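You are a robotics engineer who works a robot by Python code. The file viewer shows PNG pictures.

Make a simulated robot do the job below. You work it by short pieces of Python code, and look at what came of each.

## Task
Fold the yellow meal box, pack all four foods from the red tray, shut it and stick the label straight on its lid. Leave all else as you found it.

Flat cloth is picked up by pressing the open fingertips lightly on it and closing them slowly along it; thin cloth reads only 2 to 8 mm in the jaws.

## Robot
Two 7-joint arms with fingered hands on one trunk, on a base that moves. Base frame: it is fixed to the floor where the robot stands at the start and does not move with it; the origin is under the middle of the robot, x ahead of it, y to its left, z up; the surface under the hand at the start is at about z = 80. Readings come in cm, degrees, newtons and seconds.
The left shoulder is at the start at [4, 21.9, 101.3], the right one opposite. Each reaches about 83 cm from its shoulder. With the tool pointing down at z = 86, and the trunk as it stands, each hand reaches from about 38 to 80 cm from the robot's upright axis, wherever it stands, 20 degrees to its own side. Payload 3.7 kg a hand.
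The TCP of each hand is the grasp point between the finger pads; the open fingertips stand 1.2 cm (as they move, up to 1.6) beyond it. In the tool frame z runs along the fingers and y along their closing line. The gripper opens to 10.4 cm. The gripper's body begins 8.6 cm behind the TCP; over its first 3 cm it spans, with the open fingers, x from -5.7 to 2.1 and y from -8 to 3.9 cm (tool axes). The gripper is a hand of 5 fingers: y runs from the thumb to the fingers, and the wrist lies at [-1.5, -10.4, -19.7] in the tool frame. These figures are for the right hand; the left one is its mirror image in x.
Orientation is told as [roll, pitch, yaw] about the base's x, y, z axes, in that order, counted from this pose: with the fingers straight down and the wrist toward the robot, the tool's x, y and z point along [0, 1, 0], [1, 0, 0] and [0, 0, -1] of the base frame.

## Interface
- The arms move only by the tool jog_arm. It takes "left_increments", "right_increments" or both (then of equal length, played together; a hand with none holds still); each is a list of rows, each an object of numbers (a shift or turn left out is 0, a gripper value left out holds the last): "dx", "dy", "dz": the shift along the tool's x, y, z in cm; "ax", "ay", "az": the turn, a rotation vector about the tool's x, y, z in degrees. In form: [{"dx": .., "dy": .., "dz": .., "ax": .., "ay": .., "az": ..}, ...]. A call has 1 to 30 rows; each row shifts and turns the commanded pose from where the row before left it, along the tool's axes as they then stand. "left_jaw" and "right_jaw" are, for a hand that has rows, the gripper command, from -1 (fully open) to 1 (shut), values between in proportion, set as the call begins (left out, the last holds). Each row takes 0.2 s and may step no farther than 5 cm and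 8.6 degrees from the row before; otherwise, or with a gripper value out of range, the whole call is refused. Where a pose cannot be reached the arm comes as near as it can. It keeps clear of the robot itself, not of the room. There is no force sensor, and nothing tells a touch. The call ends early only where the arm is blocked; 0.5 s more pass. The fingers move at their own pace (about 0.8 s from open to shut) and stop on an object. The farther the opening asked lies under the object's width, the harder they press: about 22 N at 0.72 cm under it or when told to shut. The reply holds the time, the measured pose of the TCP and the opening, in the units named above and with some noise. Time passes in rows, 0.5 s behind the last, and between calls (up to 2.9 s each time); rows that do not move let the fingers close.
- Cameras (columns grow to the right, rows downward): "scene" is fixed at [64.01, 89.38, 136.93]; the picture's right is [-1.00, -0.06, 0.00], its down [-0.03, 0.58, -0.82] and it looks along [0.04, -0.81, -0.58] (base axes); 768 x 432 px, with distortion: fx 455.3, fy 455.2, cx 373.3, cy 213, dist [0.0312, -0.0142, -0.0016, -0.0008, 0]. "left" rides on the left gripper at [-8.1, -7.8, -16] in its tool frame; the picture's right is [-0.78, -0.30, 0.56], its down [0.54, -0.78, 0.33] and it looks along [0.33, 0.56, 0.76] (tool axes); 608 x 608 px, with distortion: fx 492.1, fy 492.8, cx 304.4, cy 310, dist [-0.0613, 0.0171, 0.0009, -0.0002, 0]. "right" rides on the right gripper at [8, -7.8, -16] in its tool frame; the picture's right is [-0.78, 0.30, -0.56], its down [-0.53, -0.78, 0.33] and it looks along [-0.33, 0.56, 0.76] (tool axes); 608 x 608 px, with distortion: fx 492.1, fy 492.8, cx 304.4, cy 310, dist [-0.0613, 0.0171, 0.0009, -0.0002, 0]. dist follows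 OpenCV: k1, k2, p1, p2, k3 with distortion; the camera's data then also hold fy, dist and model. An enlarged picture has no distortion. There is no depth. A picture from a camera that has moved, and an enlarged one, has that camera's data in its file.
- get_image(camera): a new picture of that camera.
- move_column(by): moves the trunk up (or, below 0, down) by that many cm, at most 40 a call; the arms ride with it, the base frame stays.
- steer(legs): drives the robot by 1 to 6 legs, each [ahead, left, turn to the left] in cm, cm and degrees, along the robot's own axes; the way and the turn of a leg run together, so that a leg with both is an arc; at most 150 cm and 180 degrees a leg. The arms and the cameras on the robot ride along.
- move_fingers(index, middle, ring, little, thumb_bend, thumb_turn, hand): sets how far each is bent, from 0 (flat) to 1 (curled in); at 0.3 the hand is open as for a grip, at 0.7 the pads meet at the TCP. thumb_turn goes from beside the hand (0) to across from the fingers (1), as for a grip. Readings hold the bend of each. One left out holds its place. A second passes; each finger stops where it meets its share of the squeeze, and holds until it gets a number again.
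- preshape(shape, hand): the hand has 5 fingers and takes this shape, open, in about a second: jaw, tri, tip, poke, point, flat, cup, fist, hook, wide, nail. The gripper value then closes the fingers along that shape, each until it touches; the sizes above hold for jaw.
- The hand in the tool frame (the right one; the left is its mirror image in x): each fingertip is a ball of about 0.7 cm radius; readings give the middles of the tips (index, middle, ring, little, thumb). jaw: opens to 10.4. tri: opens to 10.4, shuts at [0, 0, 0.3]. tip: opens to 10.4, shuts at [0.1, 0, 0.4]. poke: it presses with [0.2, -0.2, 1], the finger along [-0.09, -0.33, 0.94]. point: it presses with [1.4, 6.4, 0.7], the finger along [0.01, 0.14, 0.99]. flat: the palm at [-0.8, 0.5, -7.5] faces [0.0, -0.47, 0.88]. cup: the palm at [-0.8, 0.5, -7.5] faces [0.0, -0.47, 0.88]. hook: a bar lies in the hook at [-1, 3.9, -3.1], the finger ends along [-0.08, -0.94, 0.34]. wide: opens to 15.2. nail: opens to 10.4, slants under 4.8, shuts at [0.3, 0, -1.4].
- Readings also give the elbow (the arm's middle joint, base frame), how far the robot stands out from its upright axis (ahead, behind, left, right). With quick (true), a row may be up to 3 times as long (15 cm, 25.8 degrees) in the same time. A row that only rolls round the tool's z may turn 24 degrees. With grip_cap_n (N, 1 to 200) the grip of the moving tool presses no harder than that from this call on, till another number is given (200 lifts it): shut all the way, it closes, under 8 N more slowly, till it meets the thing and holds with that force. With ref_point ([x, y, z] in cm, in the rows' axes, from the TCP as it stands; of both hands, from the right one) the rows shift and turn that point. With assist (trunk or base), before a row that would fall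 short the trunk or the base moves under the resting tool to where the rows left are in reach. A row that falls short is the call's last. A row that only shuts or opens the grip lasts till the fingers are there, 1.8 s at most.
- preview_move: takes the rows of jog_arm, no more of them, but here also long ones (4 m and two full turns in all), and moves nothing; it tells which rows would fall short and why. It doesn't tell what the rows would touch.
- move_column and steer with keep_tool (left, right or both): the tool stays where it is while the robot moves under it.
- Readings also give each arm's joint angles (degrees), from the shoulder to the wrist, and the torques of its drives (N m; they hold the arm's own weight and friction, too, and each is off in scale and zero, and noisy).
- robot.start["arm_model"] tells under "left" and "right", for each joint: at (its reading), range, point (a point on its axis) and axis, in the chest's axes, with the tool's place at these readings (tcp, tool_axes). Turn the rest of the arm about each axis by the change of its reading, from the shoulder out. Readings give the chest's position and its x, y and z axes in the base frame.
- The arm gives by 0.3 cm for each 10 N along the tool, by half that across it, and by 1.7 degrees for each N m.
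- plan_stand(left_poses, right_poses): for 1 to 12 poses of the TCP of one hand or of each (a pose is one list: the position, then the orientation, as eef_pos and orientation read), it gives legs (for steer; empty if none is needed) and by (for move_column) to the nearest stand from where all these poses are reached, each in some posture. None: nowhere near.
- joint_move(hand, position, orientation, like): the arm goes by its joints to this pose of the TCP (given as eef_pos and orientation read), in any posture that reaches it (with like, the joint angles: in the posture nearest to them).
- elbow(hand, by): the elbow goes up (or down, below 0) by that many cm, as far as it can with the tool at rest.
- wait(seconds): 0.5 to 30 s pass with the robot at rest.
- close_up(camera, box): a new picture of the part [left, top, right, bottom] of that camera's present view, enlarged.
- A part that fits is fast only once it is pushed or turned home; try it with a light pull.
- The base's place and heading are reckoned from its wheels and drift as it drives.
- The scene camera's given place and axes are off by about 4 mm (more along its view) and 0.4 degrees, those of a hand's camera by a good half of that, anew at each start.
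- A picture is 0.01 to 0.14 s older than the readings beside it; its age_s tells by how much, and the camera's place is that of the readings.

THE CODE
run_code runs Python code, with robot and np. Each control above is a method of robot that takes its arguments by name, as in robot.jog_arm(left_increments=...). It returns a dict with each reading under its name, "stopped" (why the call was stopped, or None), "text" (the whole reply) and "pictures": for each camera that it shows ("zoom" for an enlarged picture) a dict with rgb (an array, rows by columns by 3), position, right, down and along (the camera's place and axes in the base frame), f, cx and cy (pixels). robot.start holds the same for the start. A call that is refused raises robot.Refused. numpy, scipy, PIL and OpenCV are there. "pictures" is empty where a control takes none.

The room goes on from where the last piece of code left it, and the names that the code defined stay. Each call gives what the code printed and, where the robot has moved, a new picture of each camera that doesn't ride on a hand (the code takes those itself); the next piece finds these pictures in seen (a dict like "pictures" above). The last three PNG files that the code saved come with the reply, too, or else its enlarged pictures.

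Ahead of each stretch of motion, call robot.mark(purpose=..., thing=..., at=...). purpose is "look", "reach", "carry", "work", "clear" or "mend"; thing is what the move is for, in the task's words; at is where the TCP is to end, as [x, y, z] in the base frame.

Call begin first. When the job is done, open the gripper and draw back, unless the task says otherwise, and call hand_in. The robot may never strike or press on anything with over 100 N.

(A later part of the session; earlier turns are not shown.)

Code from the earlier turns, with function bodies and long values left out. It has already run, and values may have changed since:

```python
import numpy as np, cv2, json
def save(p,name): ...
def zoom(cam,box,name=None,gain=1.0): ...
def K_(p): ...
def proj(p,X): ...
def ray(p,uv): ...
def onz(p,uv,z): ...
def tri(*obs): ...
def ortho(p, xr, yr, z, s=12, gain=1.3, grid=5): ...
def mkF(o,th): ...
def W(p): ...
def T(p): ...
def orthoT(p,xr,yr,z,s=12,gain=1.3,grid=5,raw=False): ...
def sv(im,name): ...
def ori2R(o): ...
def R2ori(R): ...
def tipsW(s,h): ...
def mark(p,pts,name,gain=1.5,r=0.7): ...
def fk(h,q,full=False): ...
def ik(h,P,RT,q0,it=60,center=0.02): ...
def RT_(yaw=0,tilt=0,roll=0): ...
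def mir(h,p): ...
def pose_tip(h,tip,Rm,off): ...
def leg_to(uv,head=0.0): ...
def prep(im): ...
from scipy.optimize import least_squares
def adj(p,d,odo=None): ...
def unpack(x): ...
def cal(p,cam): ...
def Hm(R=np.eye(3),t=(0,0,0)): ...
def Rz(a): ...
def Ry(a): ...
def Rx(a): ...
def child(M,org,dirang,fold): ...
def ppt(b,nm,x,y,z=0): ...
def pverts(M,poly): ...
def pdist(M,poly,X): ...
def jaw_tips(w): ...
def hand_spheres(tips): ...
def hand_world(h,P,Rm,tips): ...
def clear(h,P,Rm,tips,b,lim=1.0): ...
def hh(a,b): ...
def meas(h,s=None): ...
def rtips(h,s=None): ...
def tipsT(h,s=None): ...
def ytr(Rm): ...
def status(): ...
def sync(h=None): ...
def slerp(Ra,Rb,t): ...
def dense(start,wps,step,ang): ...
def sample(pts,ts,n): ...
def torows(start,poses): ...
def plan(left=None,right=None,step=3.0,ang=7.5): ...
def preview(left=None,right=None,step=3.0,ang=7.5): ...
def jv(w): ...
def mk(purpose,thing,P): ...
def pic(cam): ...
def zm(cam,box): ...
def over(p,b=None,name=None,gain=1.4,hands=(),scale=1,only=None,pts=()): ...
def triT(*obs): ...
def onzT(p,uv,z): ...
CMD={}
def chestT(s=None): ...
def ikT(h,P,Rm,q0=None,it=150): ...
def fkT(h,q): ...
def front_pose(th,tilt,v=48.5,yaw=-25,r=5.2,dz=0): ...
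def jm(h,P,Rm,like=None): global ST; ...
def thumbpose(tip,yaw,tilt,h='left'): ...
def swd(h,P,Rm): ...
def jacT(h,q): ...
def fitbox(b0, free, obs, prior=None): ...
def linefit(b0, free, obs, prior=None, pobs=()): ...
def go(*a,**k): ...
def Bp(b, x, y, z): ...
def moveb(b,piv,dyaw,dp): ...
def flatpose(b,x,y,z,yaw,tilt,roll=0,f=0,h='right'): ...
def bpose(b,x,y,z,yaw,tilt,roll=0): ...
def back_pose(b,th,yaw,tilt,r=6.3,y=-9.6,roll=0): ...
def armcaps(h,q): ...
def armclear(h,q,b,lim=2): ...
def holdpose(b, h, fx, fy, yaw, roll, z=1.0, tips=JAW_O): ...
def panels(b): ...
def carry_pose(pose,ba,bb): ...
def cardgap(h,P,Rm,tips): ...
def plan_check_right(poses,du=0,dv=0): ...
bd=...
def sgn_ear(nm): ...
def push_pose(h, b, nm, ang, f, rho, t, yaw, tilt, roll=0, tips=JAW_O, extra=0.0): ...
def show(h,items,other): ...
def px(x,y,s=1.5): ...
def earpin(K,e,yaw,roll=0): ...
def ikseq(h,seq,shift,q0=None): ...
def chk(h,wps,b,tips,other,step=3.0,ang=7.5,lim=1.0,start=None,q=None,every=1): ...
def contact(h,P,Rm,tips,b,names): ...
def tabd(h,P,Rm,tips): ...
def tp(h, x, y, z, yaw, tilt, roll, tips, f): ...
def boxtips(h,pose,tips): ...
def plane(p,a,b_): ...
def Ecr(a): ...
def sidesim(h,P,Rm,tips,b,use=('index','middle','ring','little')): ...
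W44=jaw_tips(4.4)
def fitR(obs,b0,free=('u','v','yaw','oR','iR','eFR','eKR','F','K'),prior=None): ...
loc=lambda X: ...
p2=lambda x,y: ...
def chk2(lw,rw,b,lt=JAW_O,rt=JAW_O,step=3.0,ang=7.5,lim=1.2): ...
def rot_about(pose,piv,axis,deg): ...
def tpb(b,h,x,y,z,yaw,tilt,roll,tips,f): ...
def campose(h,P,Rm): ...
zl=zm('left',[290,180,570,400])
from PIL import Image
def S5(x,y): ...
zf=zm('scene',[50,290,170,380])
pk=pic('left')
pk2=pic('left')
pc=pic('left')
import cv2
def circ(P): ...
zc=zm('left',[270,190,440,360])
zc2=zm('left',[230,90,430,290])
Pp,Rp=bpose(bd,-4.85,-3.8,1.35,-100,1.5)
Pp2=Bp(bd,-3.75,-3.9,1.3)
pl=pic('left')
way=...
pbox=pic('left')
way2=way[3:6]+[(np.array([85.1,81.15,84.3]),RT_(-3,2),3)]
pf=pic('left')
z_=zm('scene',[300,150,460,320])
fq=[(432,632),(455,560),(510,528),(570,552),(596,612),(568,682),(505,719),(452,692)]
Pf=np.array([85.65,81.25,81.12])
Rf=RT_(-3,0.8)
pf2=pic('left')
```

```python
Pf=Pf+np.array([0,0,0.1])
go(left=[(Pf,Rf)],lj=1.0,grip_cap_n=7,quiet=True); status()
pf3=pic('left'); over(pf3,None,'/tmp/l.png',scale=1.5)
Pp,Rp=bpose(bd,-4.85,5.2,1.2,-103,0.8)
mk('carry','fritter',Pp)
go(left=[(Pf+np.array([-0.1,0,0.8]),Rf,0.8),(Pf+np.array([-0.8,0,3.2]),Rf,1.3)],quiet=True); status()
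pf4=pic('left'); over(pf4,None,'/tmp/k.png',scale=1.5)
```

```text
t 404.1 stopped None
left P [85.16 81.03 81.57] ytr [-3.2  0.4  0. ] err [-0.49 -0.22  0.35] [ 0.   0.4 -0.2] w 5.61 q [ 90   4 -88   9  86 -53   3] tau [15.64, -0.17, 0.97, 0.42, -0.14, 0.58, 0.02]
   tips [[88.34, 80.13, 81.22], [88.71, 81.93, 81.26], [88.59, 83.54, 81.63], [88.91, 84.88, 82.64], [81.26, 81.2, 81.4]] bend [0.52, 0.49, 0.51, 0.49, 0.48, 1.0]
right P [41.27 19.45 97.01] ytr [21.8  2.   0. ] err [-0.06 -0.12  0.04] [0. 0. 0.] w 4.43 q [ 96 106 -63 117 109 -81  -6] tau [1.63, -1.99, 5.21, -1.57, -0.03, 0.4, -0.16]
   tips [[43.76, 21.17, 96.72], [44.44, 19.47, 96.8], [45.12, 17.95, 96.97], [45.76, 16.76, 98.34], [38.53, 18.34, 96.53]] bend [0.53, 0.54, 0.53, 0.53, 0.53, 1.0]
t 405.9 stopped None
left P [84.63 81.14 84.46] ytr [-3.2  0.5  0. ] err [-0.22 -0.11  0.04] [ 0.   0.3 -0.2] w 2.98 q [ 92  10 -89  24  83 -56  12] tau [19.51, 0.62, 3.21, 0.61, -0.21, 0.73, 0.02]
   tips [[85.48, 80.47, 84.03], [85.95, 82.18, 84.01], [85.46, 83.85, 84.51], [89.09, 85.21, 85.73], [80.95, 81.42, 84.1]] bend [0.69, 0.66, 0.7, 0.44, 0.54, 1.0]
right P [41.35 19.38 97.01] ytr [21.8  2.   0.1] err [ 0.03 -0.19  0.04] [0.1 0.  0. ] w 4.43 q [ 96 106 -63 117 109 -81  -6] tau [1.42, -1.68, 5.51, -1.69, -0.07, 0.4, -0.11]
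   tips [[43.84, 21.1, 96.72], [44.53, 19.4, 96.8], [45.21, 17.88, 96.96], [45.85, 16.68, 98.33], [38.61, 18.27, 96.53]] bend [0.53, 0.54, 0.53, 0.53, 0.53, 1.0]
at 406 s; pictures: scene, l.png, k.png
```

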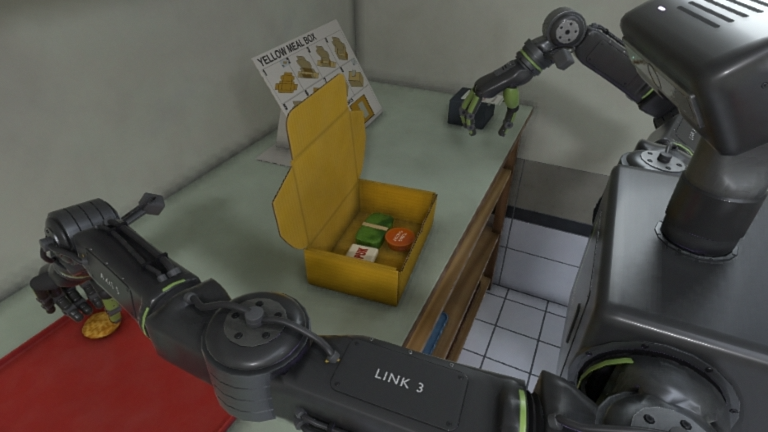

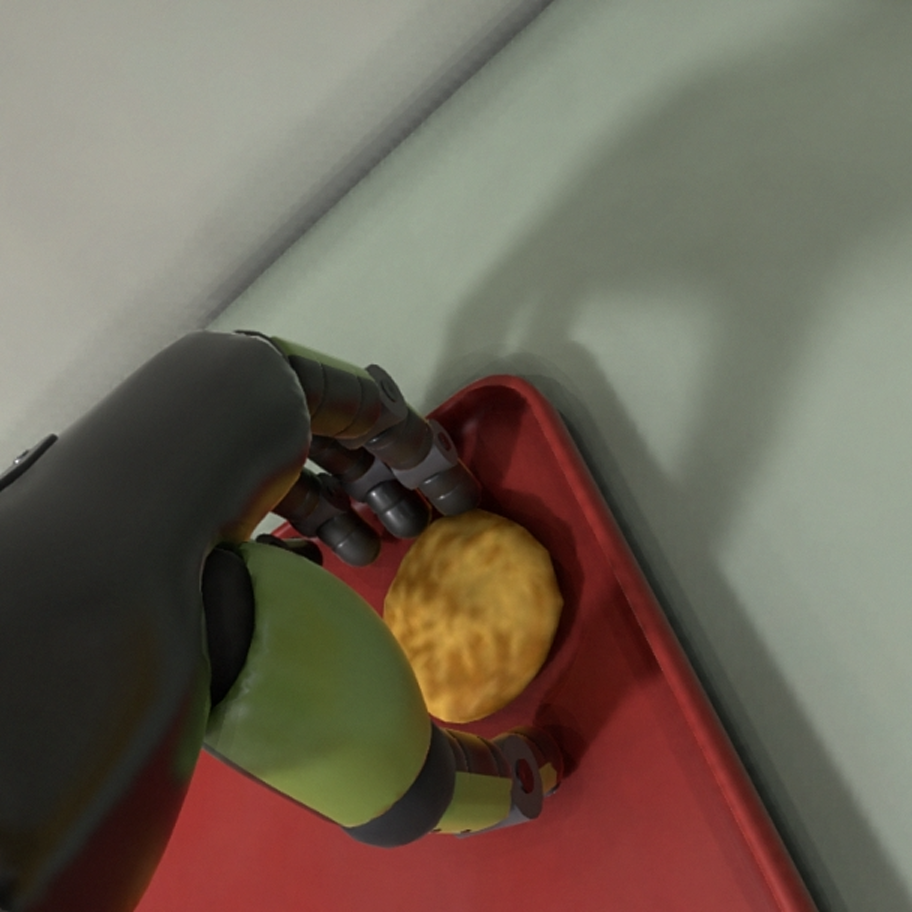

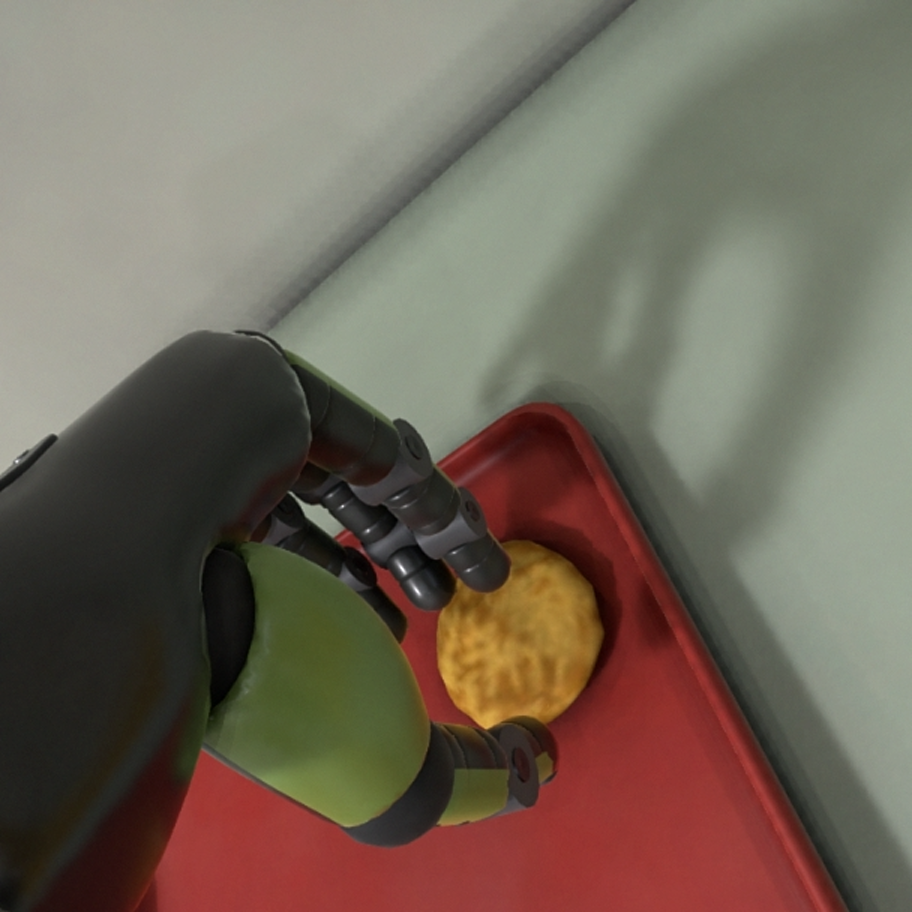

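```python
fq=[(437,645),(455,585),(520,540),(575,565),(604,632),(580,695),(548,722),(455,705)]
for z in (80.9,81.1): print(z,circ([onzT(pf4,px(*a),z) for a in fq]))
c_=circ([onzT(pf4,px(*a),81.0) for a in fq])[0]
Pf=np.array([c_[0]+0.15+0.2,c_[1]-0.3+0.12,81.5]); Rf=RT_(-3,1.0); print(Pf)
mk('mend','fritter',Pf)
go(left=[(np.array([Pf[0],Pf[1],84.0]),Rf,0.2),(Pf,Rf,0.9)],lj=jv(7.0),quiet=True); status()
pf2=pic('left'); over(pf2,None,'/tmp/k.png',scale=1.5)
```

```text
80.9 (array([84.69, 81.62]), 2.81)
81.1 (array([84.6 , 81.54]), 2.78)
[85.  81.4 81.5]
t 407.6 stopped None
left P [84.8  81.24 81.64] ytr [-3.2  0.6  0. ] err [-0.2  -0.16  0.14] [ 0.   0.4 -0.2] w 6.7 q [ 90  10 -89  23  82 -53  12] tau [18.15, 0.27, 2.82, 1.1, -0.21, 0.78, 0.1]
   tips [[88.96, 80.45, 81.31], [89.02, 82.06, 81.3], [89.16, 83.85, 81.64], [89.43, 85.32, 82.99], [80.51, 81.44, 81.29]] bend [0.43, 0.43, 0.43, 0.43, 0.45, 0.99]
right P [41.35 19.38 97.01] ytr [21.8  2.   0.1] err [ 0.03 -0.19  0.04] [0.1 0.  0. ] w 4.43 q [ 96 106 -63 117 109 -81  -6] tau [1.65, -1.08, 5.47, -1.91, -0.04, 0.45, -0.08]
   tips [[43.84, 21.1, 96.72], [44.53, 19.4, 96.8], [45.21, 17.88, 96.96], [45.85, 16.68, 98.33], [38.61, 18.27, 96.53]] bend [0.53, 0.54, 0.53, 0.53, 0.53, 1.0]
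at 408 s; pictures: scene, k.png
```

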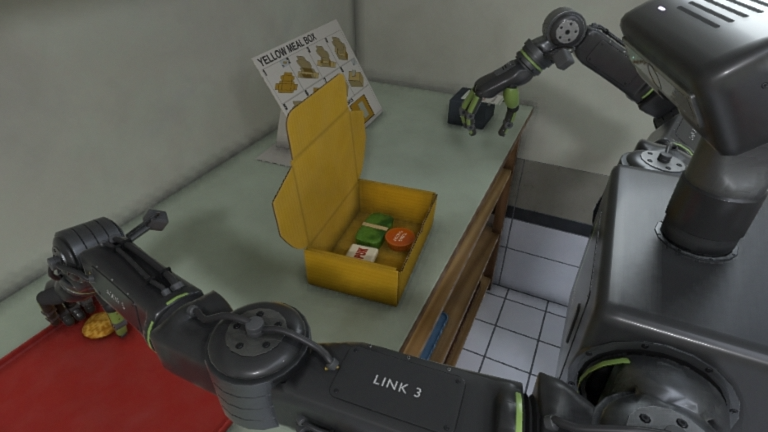

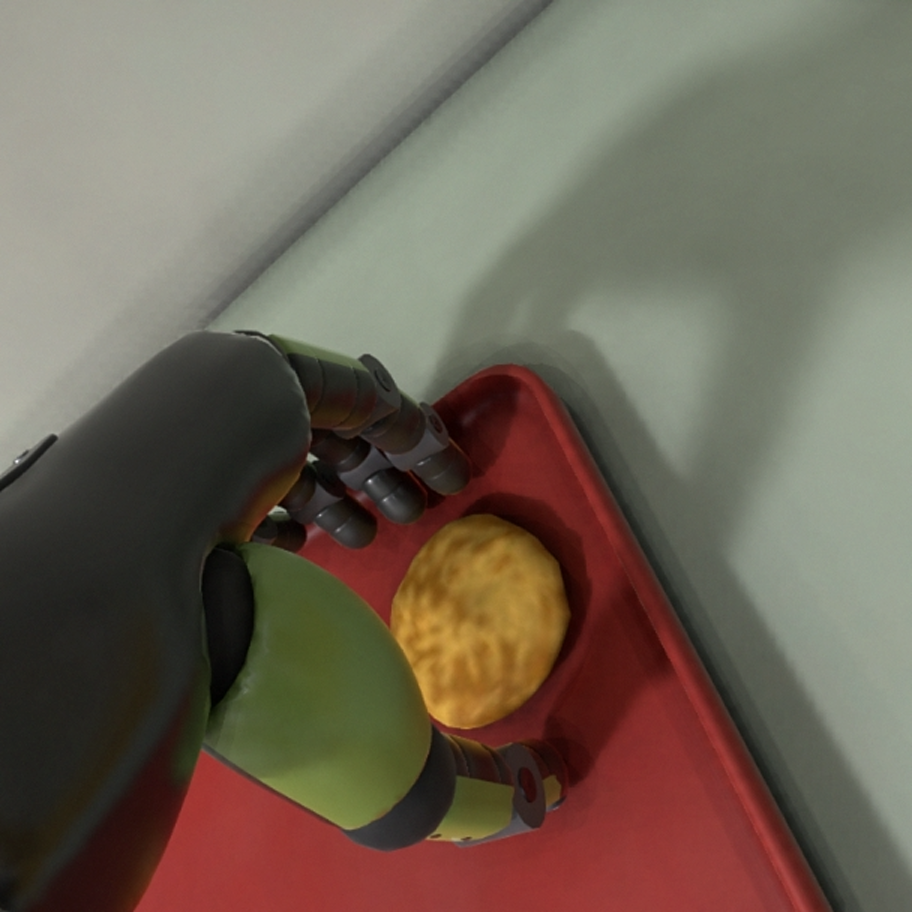

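```python
go(left=[(Pf,Rf)],lj=1.0,grip_cap_n=10,quiet=True); status()
pf3=pic('left'); over(pf3,None,'/tmp/l.png',scale=1.5)
```

```text
t 408.3 stopped None
left P [84.69 81.25 81.63] ytr [-3.2  0.5  0. ] err [-0.31 -0.15  0.13] [ 0.   0.5 -0.2] w 5.44 q [ 90  10 -89  22  82 -53  12] tau [18.4, -0.62, 2.32, 0.29, -0.18, 0.57, 0.0]
   tips [[87.89, 80.47, 81.29], [88.26, 82.1, 81.29], [88.31, 83.8, 81.6], [88.26, 85.32, 82.87], [81.07, 81.48, 81.27]] bend [0.51, 0.49, 0.49, 0.51, 0.49, 1.0]
right P [41.32 19.37 97.01] ytr [21.8  2.   0.1] err [-0.   -0.2   0.04] [0.1 0.  0. ] w 4.43 q [ 96 106 -63 117 109 -81  -6] tau [1.78, -2.65, 5.49, -1.31, -0.03, 0.42, -0.08]
   tips [[43.81, 21.09, 96.72], [44.5, 19.4, 96.8], [45.17, 17.88, 96.96], [45.82, 16.68, 98.33], [38.58, 18.27, 96.53]] bend [0.53, 0.54, 0.53, 0.53, 0.53, 1.0]
at 408 s; pictures: scene, l.png
```

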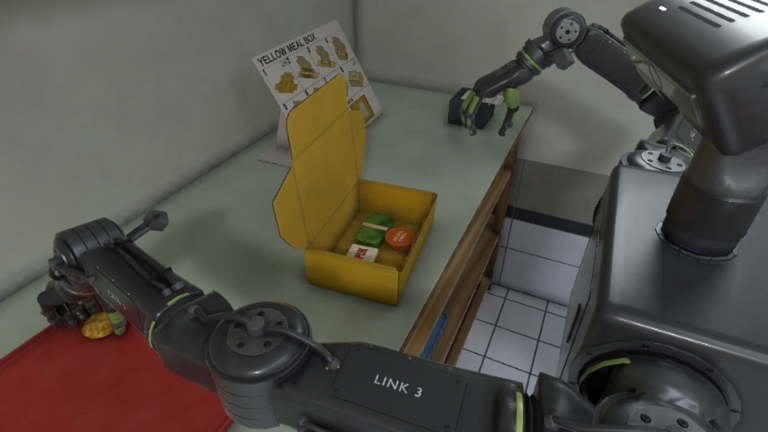

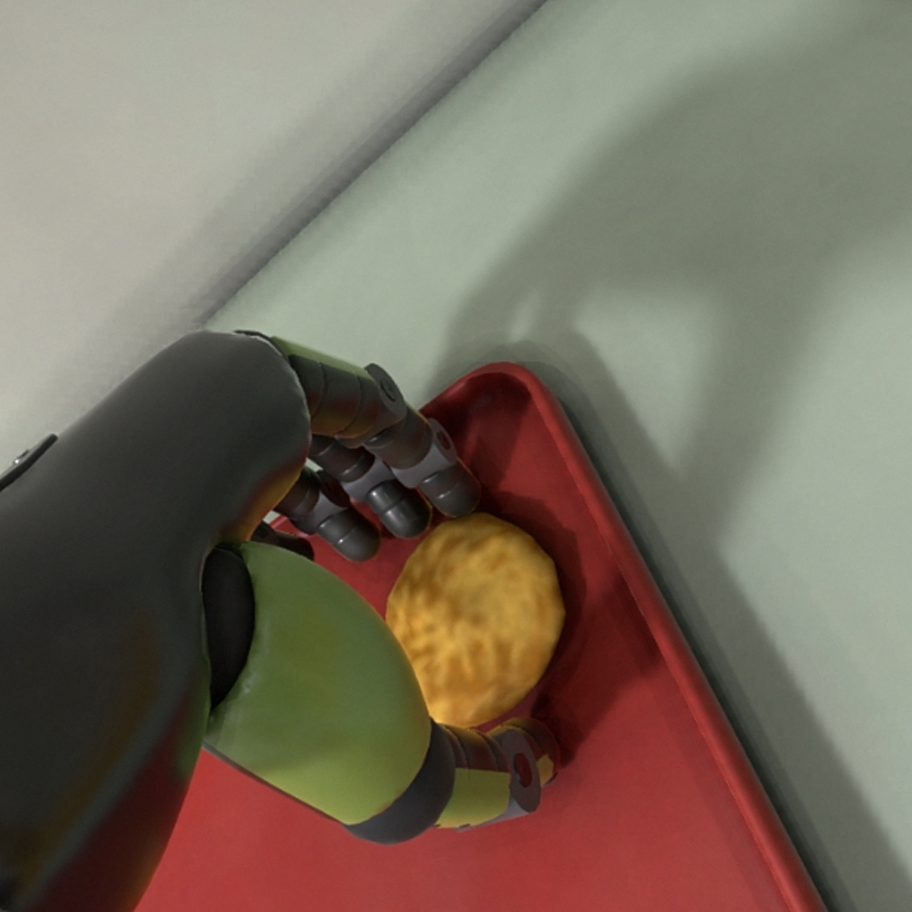

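```python
r=robot.get_image(camera='left')
print({k:r[k] for k in r if k.startswith('left_') or k=='clock'})
pf3=pic('left'); over(pf3,None,'/tmp/l.png',scale=1.5)
```

```text
{}
at 408 s; pictures: l.png
```

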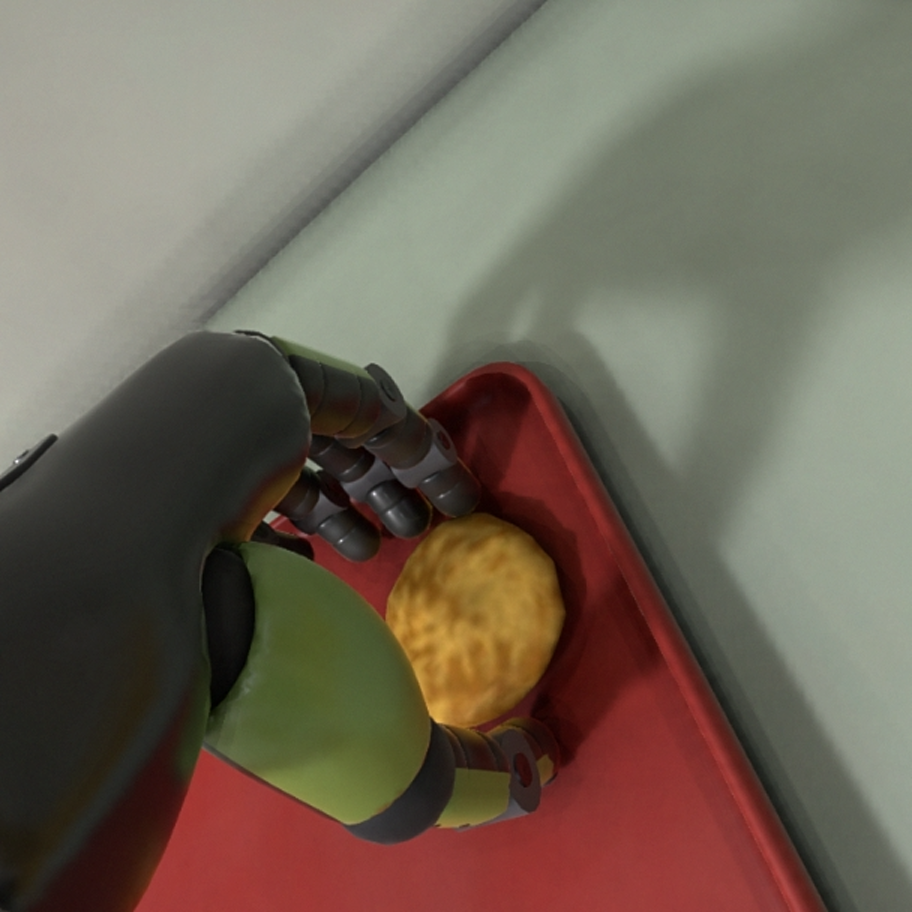

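```python
ST=robot.wait(seconds=1.0); status()
pf3=pic('left'); over(pf3,None,'/tmp/l.png',scale=1.5)
zz=zm('scene',[50,280,170,360]); over(zz,None,'/tmp/k.png',scale=1.5)
```

```text
t 409.3 stopped None
left P [84.67 81.3  81.67] ytr [-3.1  0.8 -0.1] err [-0.33 -0.1   0.17] [-0.1  0.2 -0.1] w 4.38 q [ 90  11 -89  24  81 -53  13] tau [17.88, 0.54, 2.16, 0.41, -0.29, 0.66, 0.02]
   tips [[87.42, 80.54, 81.29], [87.62, 82.23, 81.25], [87.2, 83.87, 81.56], [87.46, 85.5, 82.91], [81.57, 81.52, 81.26]] bend [0.54, 0.53, 0.57, 0.57, 0.53, 1.0]
right P [41.32 19.37 97.02] ytr [21.8  2.   0.1] err [-0.   -0.2   0.05] [0.1 0.  0. ] w 4.43 q [ 96 106 -63 117 109 -81  -6] tau [1.6, -1.48, 5.71, -1.67, -0.05, 0.42, -0.08]
   tips [[43.81, 21.09, 96.73], [44.5, 19.4, 96.81], [45.17, 17.88, 96.97], [45.82, 16.68, 98.34], [38.58, 18.27, 96.54]] bend [0.53, 0.54, 0.53, 0.53, 0.53, 1.0]
at 409 s; pictures: scene, l.png, k.png
```

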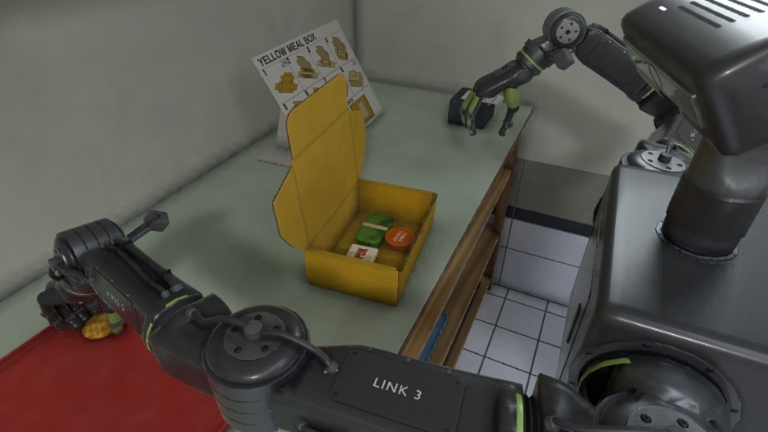

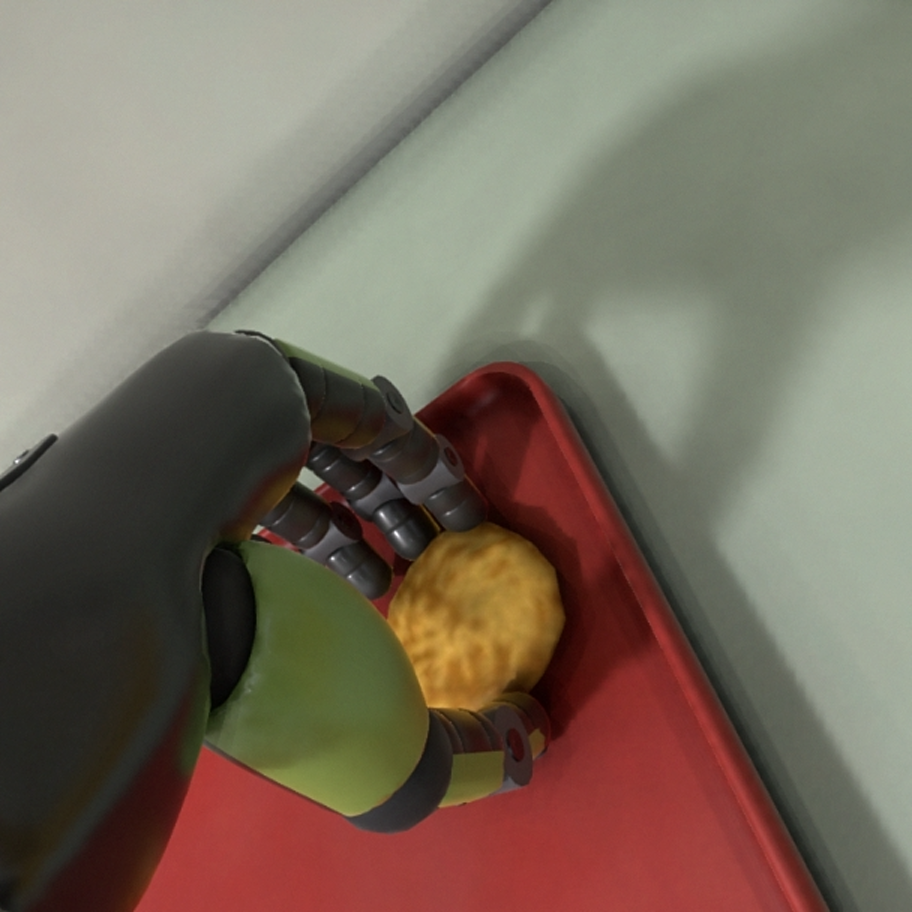

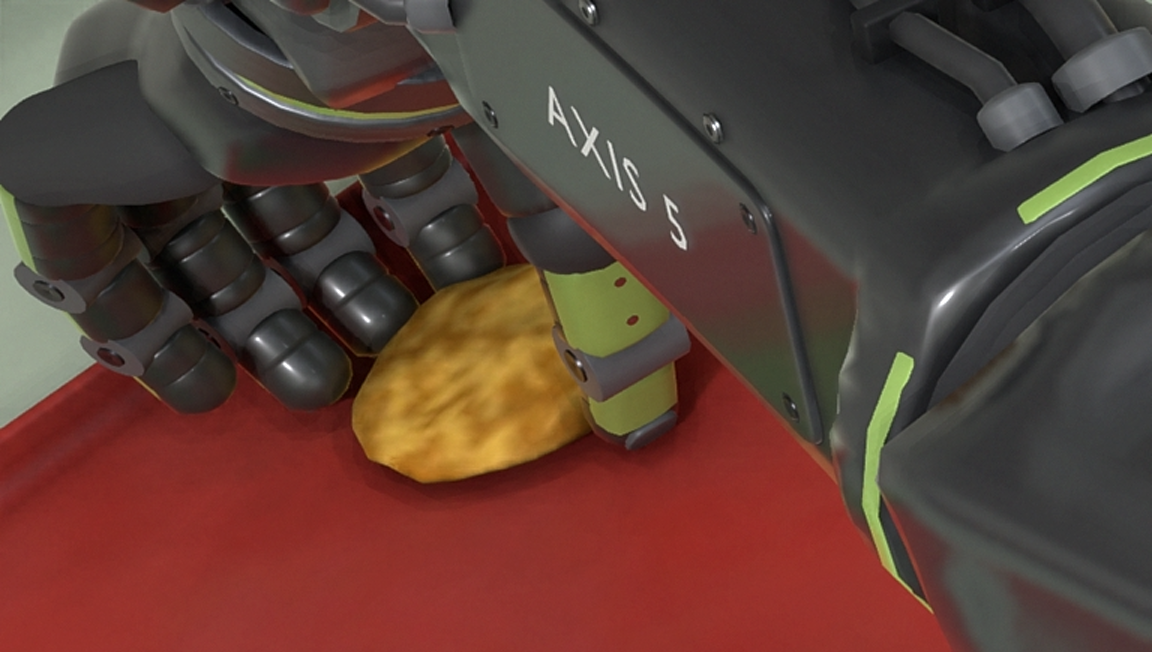

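```python
mk('carry','fritter',Pp)
go(left=[(Pf+np.array([-0.05,0,0.7]),Rf,0.7),(Pf+np.array([-0.6,0,2.8]),Rf,1.1)],quiet=True); status()
pf4=pic('left'); over(pf4,None,'/tmp/k.png',scale=1.5)
```

```text
t 410.4 stopped None
left P [84.09 81.36 84.34] ytr [-3.1  0.9 -0.1] err [-0.31 -0.04  0.04] [-0.1  0.1 -0.1] w 2.6 q [ 92  14 -89  30  80 -56  16] tau [18.92, -0.38, 3.74, 0.47, -0.12, 0.72, 0.04]
   tips [[86.08, 80.66, 83.95], [86.29, 82.37, 83.96], [85.77, 84.0, 84.23], [86.06, 85.54, 85.47], [82.0, 81.47, 84.01]] bend [0.6, 0.59, 0.64, 0.63, 0.6, 1.0]
right P [41.35 19.36 97.01] ytr [21.8  2.   0.1] err [ 0.02 -0.21  0.04] [0.1 0.  0. ] w 4.43 q [ 96 106 -63 117 109 -81  -6] tau [1.57, -1.76, 5.57, -1.83, -0.07, 0.43, -0.06]
   tips [[43.84, 21.08, 96.72], [44.52, 19.39, 96.8], [45.2, 17.87, 96.96], [45.84, 16.67, 98.33], [38.61, 18.26, 96.53]] bend [0.53, 0.54, 0.53, 0.53, 0.53, 1.0]
at 411 s; pictures: scene, k.png
```

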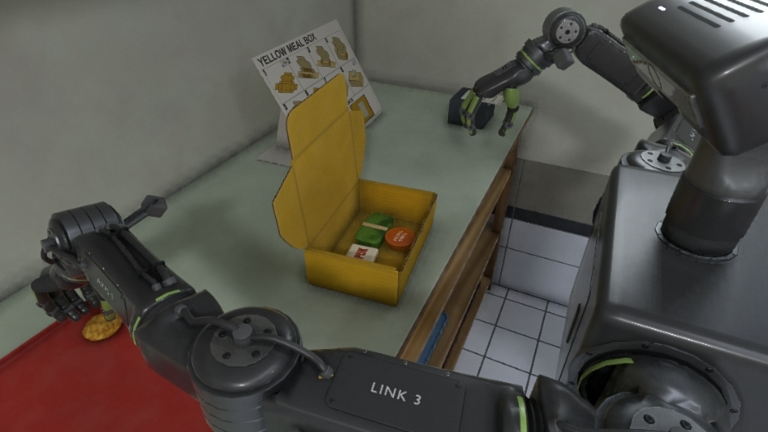

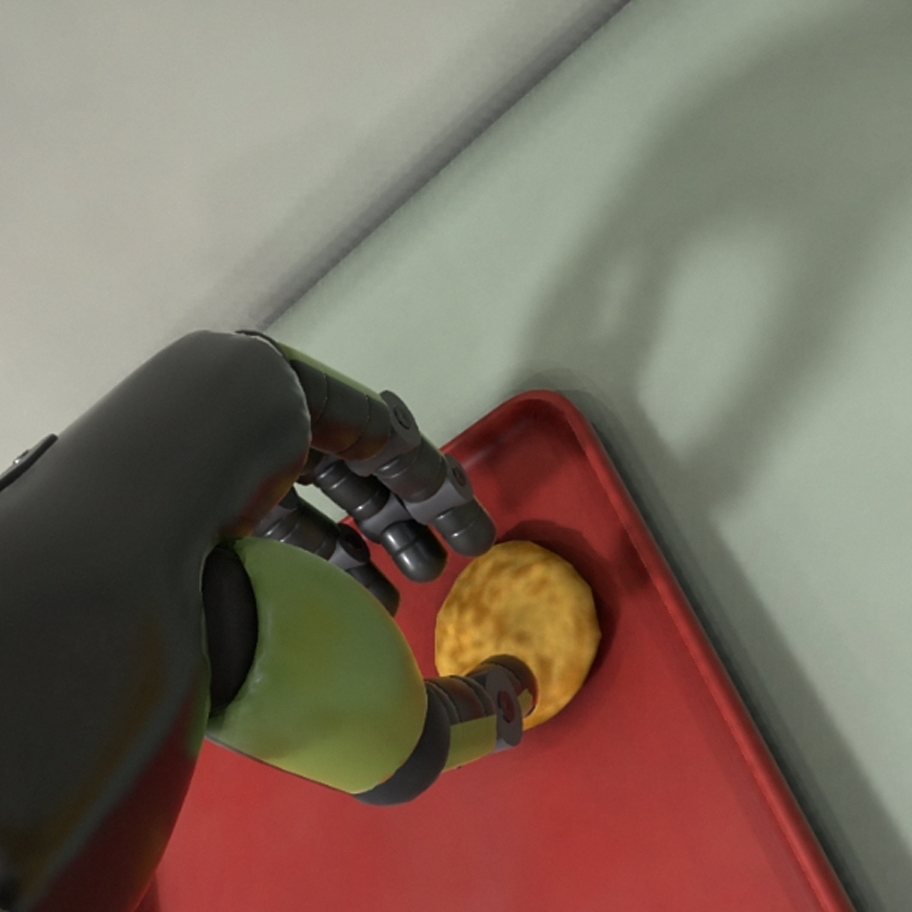

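```python
def seg(p,seed_uv,kind='fr'):
    im=p['rgb'].astype(float); R,G,B=im[...,0],im[...,1],im[...,2]
    m=((G/(R+1)>0.55)&(B/(G+1)<0.62)&(R>G*1.08)&(R>50)) if kind=='fr' else ((G/(R+1)>0.32)&(B/(G+1)<0.6)&(R>G*1.5))
    m=cv2.morphologyEx(m.astype(np.uint8),cv2.MORPH_CLOSE,np.ones((3,3),np.uint8))
    n,lab=cv2.connectedComponents(m); l=lab[int(seed_uv[1]),int(seed_uv[0])]
    c=max(cv2.findContours((lab==l).astype(np.uint8),cv2.RETR_EXTERNAL,cv2.CHAIN_APPROX_NONE)[0],key=len)[:,0,:]
    return c
views={'zl':zl,'zf':zf,'zc':zc,'pk':pk,'pk2':pk2,'pc':pc,'pf':pf,'zc2':zc2}
C={}
for k,pp in views.items():
    uv=proj(pp,W([85.7,81.4,81.1]))[0]; C[k]=seg(pp,uv); print(k,len(C[k]),np.round(T(pp['position']),1))
def rays(pp,c):
    o=T(pp['position']); D=[]
    for uv in c[::max(1,len(c)//40)]:
        X=onzT(pp,(float(uv[0]),float(uv[1])),80.0); d=X-o; D.append(d/np.linalg.norm(d))
    return o,np.array(D)
RY={k:rays(views[k],C[k]) for k in views}
def fit(keys,own=False):
    def f(x):
        r=[]
        for i,k in enumerate(keys):
            o,D=RY[k]; s=np.array([1/x[3],1/x[3],1/x[4]]); cc=x[:3]+(np.r_[x[5+2*i:7+2*i],0] if own else 0)
            oo=(o-cc)*s; DD=D*s; DD/=np.linalg.norm(DD,axis=1)[:,None]
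            r+=list((np.linalg.norm(np.cross(oo,DD),axis=1)-1)*x[3])
        if own: r+=list(x[5:]*0.5)
        return np.array(r)
    so=least_squares(f,[85.7,81.4,81,2.8,0.6]+([0]*2*len(keys) if own else []),loss='soft_l1',f_scale=0.1); print(keys,so.x.round(2),np.abs(so.fun).mean().round(3))
fit(['zl','zf','zc','pk','pk2','pc']); fit(['zl','zf','zc','pk','pk2','pc','pf'],True)
Image.fromarray(pk2['rgb'][0:180,190:310]).resize((720,1080),Image.LANCZOS).save('/tmp/k.png')
```

```text
zl 400 [ 59.2  83.5 113.5]
zf 451 [ 23.9 107.  137. ]
zc 908 [ 67.5  77.  102.8]
pk 156 [ 48.7  83.  103.5]
pk2 180 [51.2 83.4 97.5]
pc 247 [ 67.5  77.  102.8]
pf 331 [ 76.3  73.3 100. ]
zc2 938 [68.5 77.  97.5]
['zl', 'zf', 'zc', 'pk', 'pk2', 'pc'] [85.79 81.48 80.95  2.76  0.73] 0.091
['zl', 'zf', 'zc', 'pk', 'pk2', 'pc', 'pf'] [85.65 81.48 81.04  2.75  0.7   0.02  0.03 -0.1  -0.    0.09 -0.07  0.16  0.13 -0.13  0.    0.11 -0.07 -0.15 -0.01] 0.057
at 411 s; pictures: k.png
```

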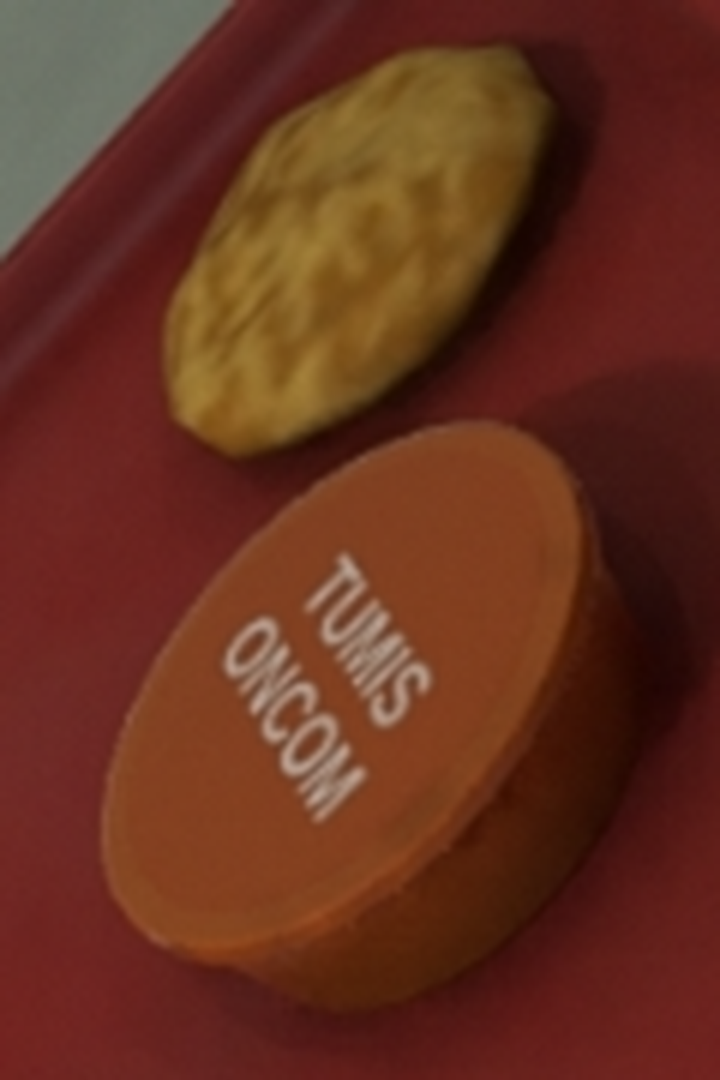

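```python
c=seg(pf4,px(540,600)); pts=[uv for uv in c[::6] if not (uv[1]*1.5>650 and uv[0]*1.5<545) and not (uv[1]*1.5<575 and uv[0]*1.5<500)]
c_,r_=circ([onzT(pf4,(float(a),float(b)),81.0) for a,b in pts]); print(c_,r_)
Pf=np.array([c_[0]+0.15+0.25,c_[1]-0.25+0.15,81.25]); Rf=RT_(-3,-0.8); print(Pf,swd('left',Pf,Rf))
mk('mend','fritter',Pf)
go(left=[(np.array([Pf[0],Pf[1],83.9]),Rf,0.25),(np.array([Pf[0],Pf[1],82.0]),Rf,0.9),(Pf,Rf,0.4)],lj=jv(6.5),quiet=True); status()
pf2=pic('left'); over(pf2,None,'/tmp/k.png',scale=1.5)
```

```text
[84.36 81.98] 2.75
[84.76 81.88 81.25] 61.2
t 412.6 stopped None
left P [84.52 81.68 81.76] ytr [-3.2 -0.3  0. ] err [-0.24 -0.2   0.51] [-0.  -0.5 -0.2] w 6.49 q [ 90   9 -86  19  82 -54   8] tau [15.67, 0.12, 1.91, 0.09, -0.35, 0.13, -0.05]
   tips [[88.35, 80.74, 81.32], [88.56, 82.58, 81.4], [88.71, 84.27, 81.68], [89.0, 85.64, 83.02], [80.54, 81.9, 81.44]] bend [0.45, 0.45, 0.45, 0.45, 0.45, 0.99]
right P [41.22 19.53 96.94] ytr [21.8  2.   0. ] err [-0.1  -0.04 -0.03] [0. 0. 0.] w 4.43 q [ 96 106 -63 117 109 -81  -6] tau [1.03, -2.04, 5.26, -1.82, -0.03, 0.41, -0.13]
   tips [[43.71, 21.25, 96.65], [44.4, 19.55, 96.73], [45.07, 18.03, 96.9], [45.72, 16.84, 98.27], [38.48, 18.42, 96.46]] bend [0.53, 0.54, 0.53, 0.53, 0.53, 1.0]
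at 413 s; pictures: scene, k.png
```

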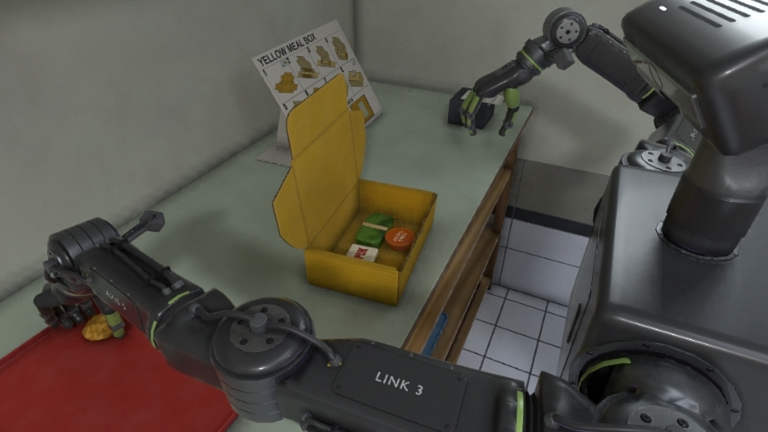

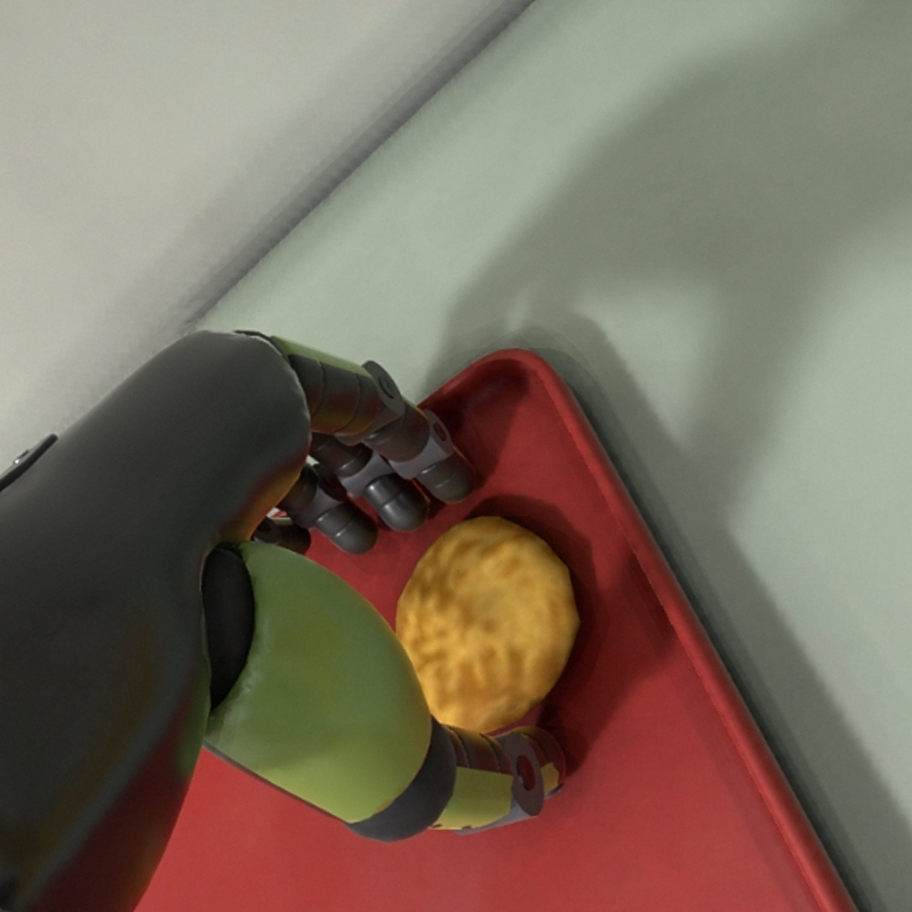

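```python
Pf=Pf+np.array([0,0,0.17]); Rf=RT_(-3,1.0)
go(left=[(Pf,Rf)],quiet=True,lj=1.0,grip_cap_n=4); status()
for i in range(4):
    w0=ST['left_gripper_width']; ST=robot.wait(seconds=0.6)
    print(ST['clock'],ST['left_gripper_width'],ST['left_bend'],np.round(tipsT('left'),2).tolist())
    if abs(w0-ST['left_gripper_width'])<0.12: break
pf3=pic('left'); over(pf3,None,'/tmp/l.png',scale=1.5)
zz=zm('scene',[70,295,140,345]); over(zz,None,'/tmp/k.png',scale=1.5)
```

```text
t 413.3 stopped None
left P [84.44 81.79 81.73] ytr [-3.1  0.9  0.2] err [-0.32 -0.09  0.31] [ 0.2  0.1 -0.1] w 5.22 q [ 89  13 -88  27  79 -53  14] tau [17.55, -0.35, 2.9, 0.41, -0.23, 0.49, -0.03]
   tips [[87.52, 81.02, 81.34], [87.48, 82.69, 81.38], [87.73, 84.38, 81.76], [87.7, 85.83, 83.01], [80.88, 82.01, 81.38]] bend [0.51, 0.51, 0.52, 0.54, 0.49, 1.0]
right P [41.23 19.56 96.95] ytr [21.8  2.   0. ] err [-0.09 -0.01 -0.02] [0. 0. 0.] w 4.43 q [ 96 106 -63 117 109 -81  -6] tau [1.38, -0.95, 5.42, -1.9, -0.04, 0.48, -0.11]
   tips [[43.72, 21.28, 96.66], [44.41, 19.58, 96.74], [45.08, 18.07, 96.91], [45.72, 16.87, 98.28], [38.49, 18.46, 96.47]] bend [0.53, 0.54, 0.53, 0.53, 0.53, 1.0]
413.9 4.6 [0.52, 0.52, 0.57, 0.57, 0.52, 1.0] [[87.29, 80.99, 81.39], [87.46, 82.67, 81.27], [87.06, 84.34, 81.65], [87.21, 85.75, 82.92], [81.09, 81.89, 81.32]]
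414.5 4.57 [0.54, 0.54, 0.58, 0.58, 0.53, 1.0] [[87.28, 81.08, 81.37], [87.25, 82.73, 81.33], [86.82, 84.35, 81.69], [87.16, 85.84, 82.95], [81.07, 81.94, 81.35]]
at 414 s; pictures: scene, l.png, k.png
```

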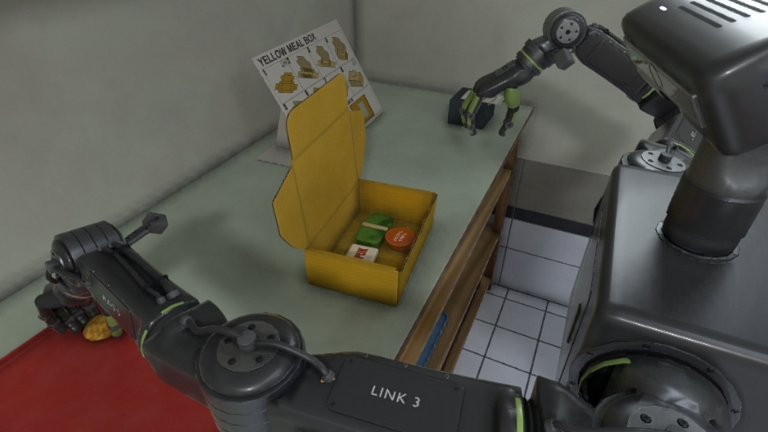

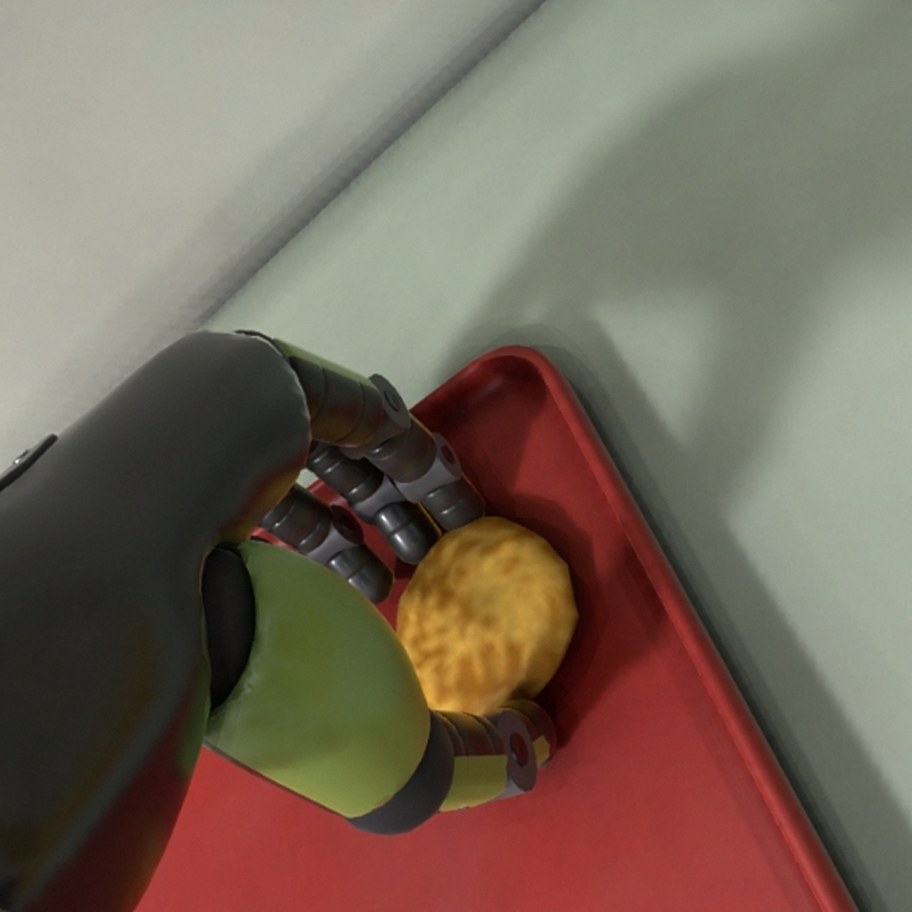

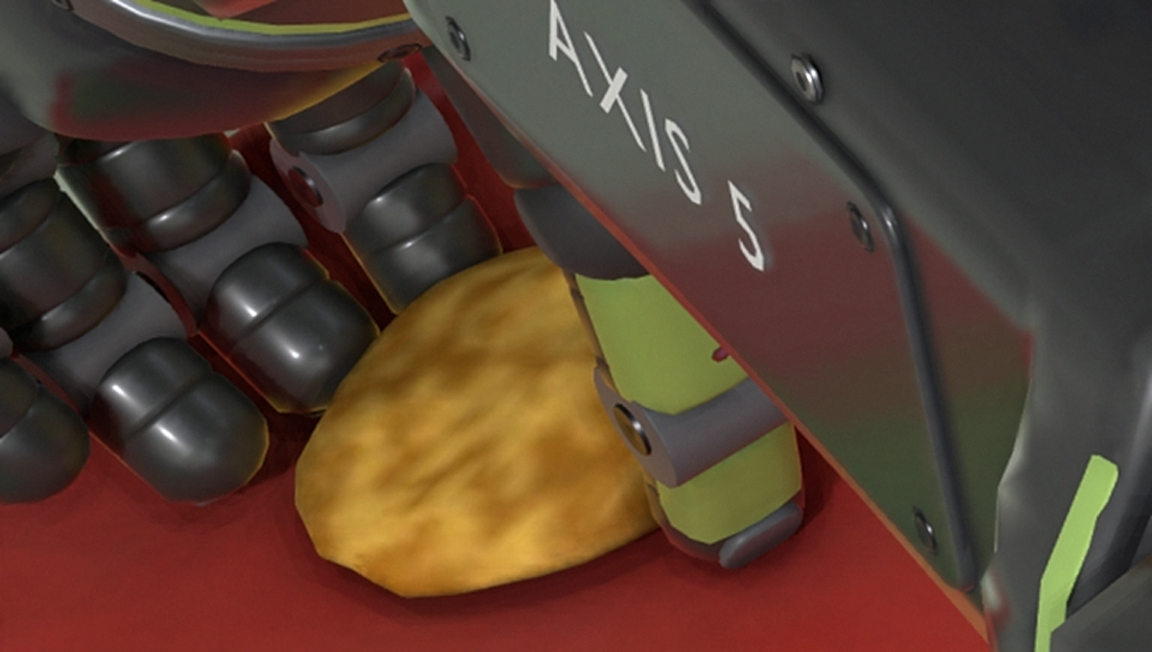

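```python
go(left=[(Pf+np.array([0,0,0.5]),Rf,0.25),(Pf+np.array([0,0,1.0]),Rf,0.5)],quiet=True); status()
pf4=pic('left'); over(pf4,None,'/tmp/l.png',scale=1.5)
zz=zm('scene',[70,295,140,345]); over(zz,None,'/tmp/k.png',scale=1.5)
```

```text
t 415.5 stopped None
left P [84.53 81.74 82.64] ytr [-3.2  0.9  0.1] err [-0.23 -0.14  0.22] [ 0.1  0.1 -0.2] w 3.59 q [ 90  12 -87  27  80 -54  14] tau [19.56, 0.52, 3.18, 1.06, -0.21, 0.69, 0.07]
   tips [[86.84, 81.05, 82.26], [87.0, 82.69, 82.33], [86.74, 84.27, 82.67], [86.99, 85.84, 83.9], [82.02, 81.88, 82.33]] bend [0.58, 0.57, 0.6, 0.6, 0.56, 1.0]
right P [41.32 19.41 96.95] ytr [21.8  2.   0.1] err [-0.01 -0.17 -0.02] [0.1 0.  0. ] w 4.43 q [ 96 106 -63 117 109 -81  -6] tau [1.8, -1.33, 5.14, -1.39, -0.05, 0.41, -0.1]
   tips [[43.81, 21.12, 96.66], [44.49, 19.43, 96.74], [45.17, 17.91, 96.9], [45.81, 16.71, 98.27], [38.58, 18.3, 96.47]] bend [0.53, 0.54, 0.53, 0.53, 0.53, 1.0]
at 416 s; pictures: scene, l.png, k.png
```

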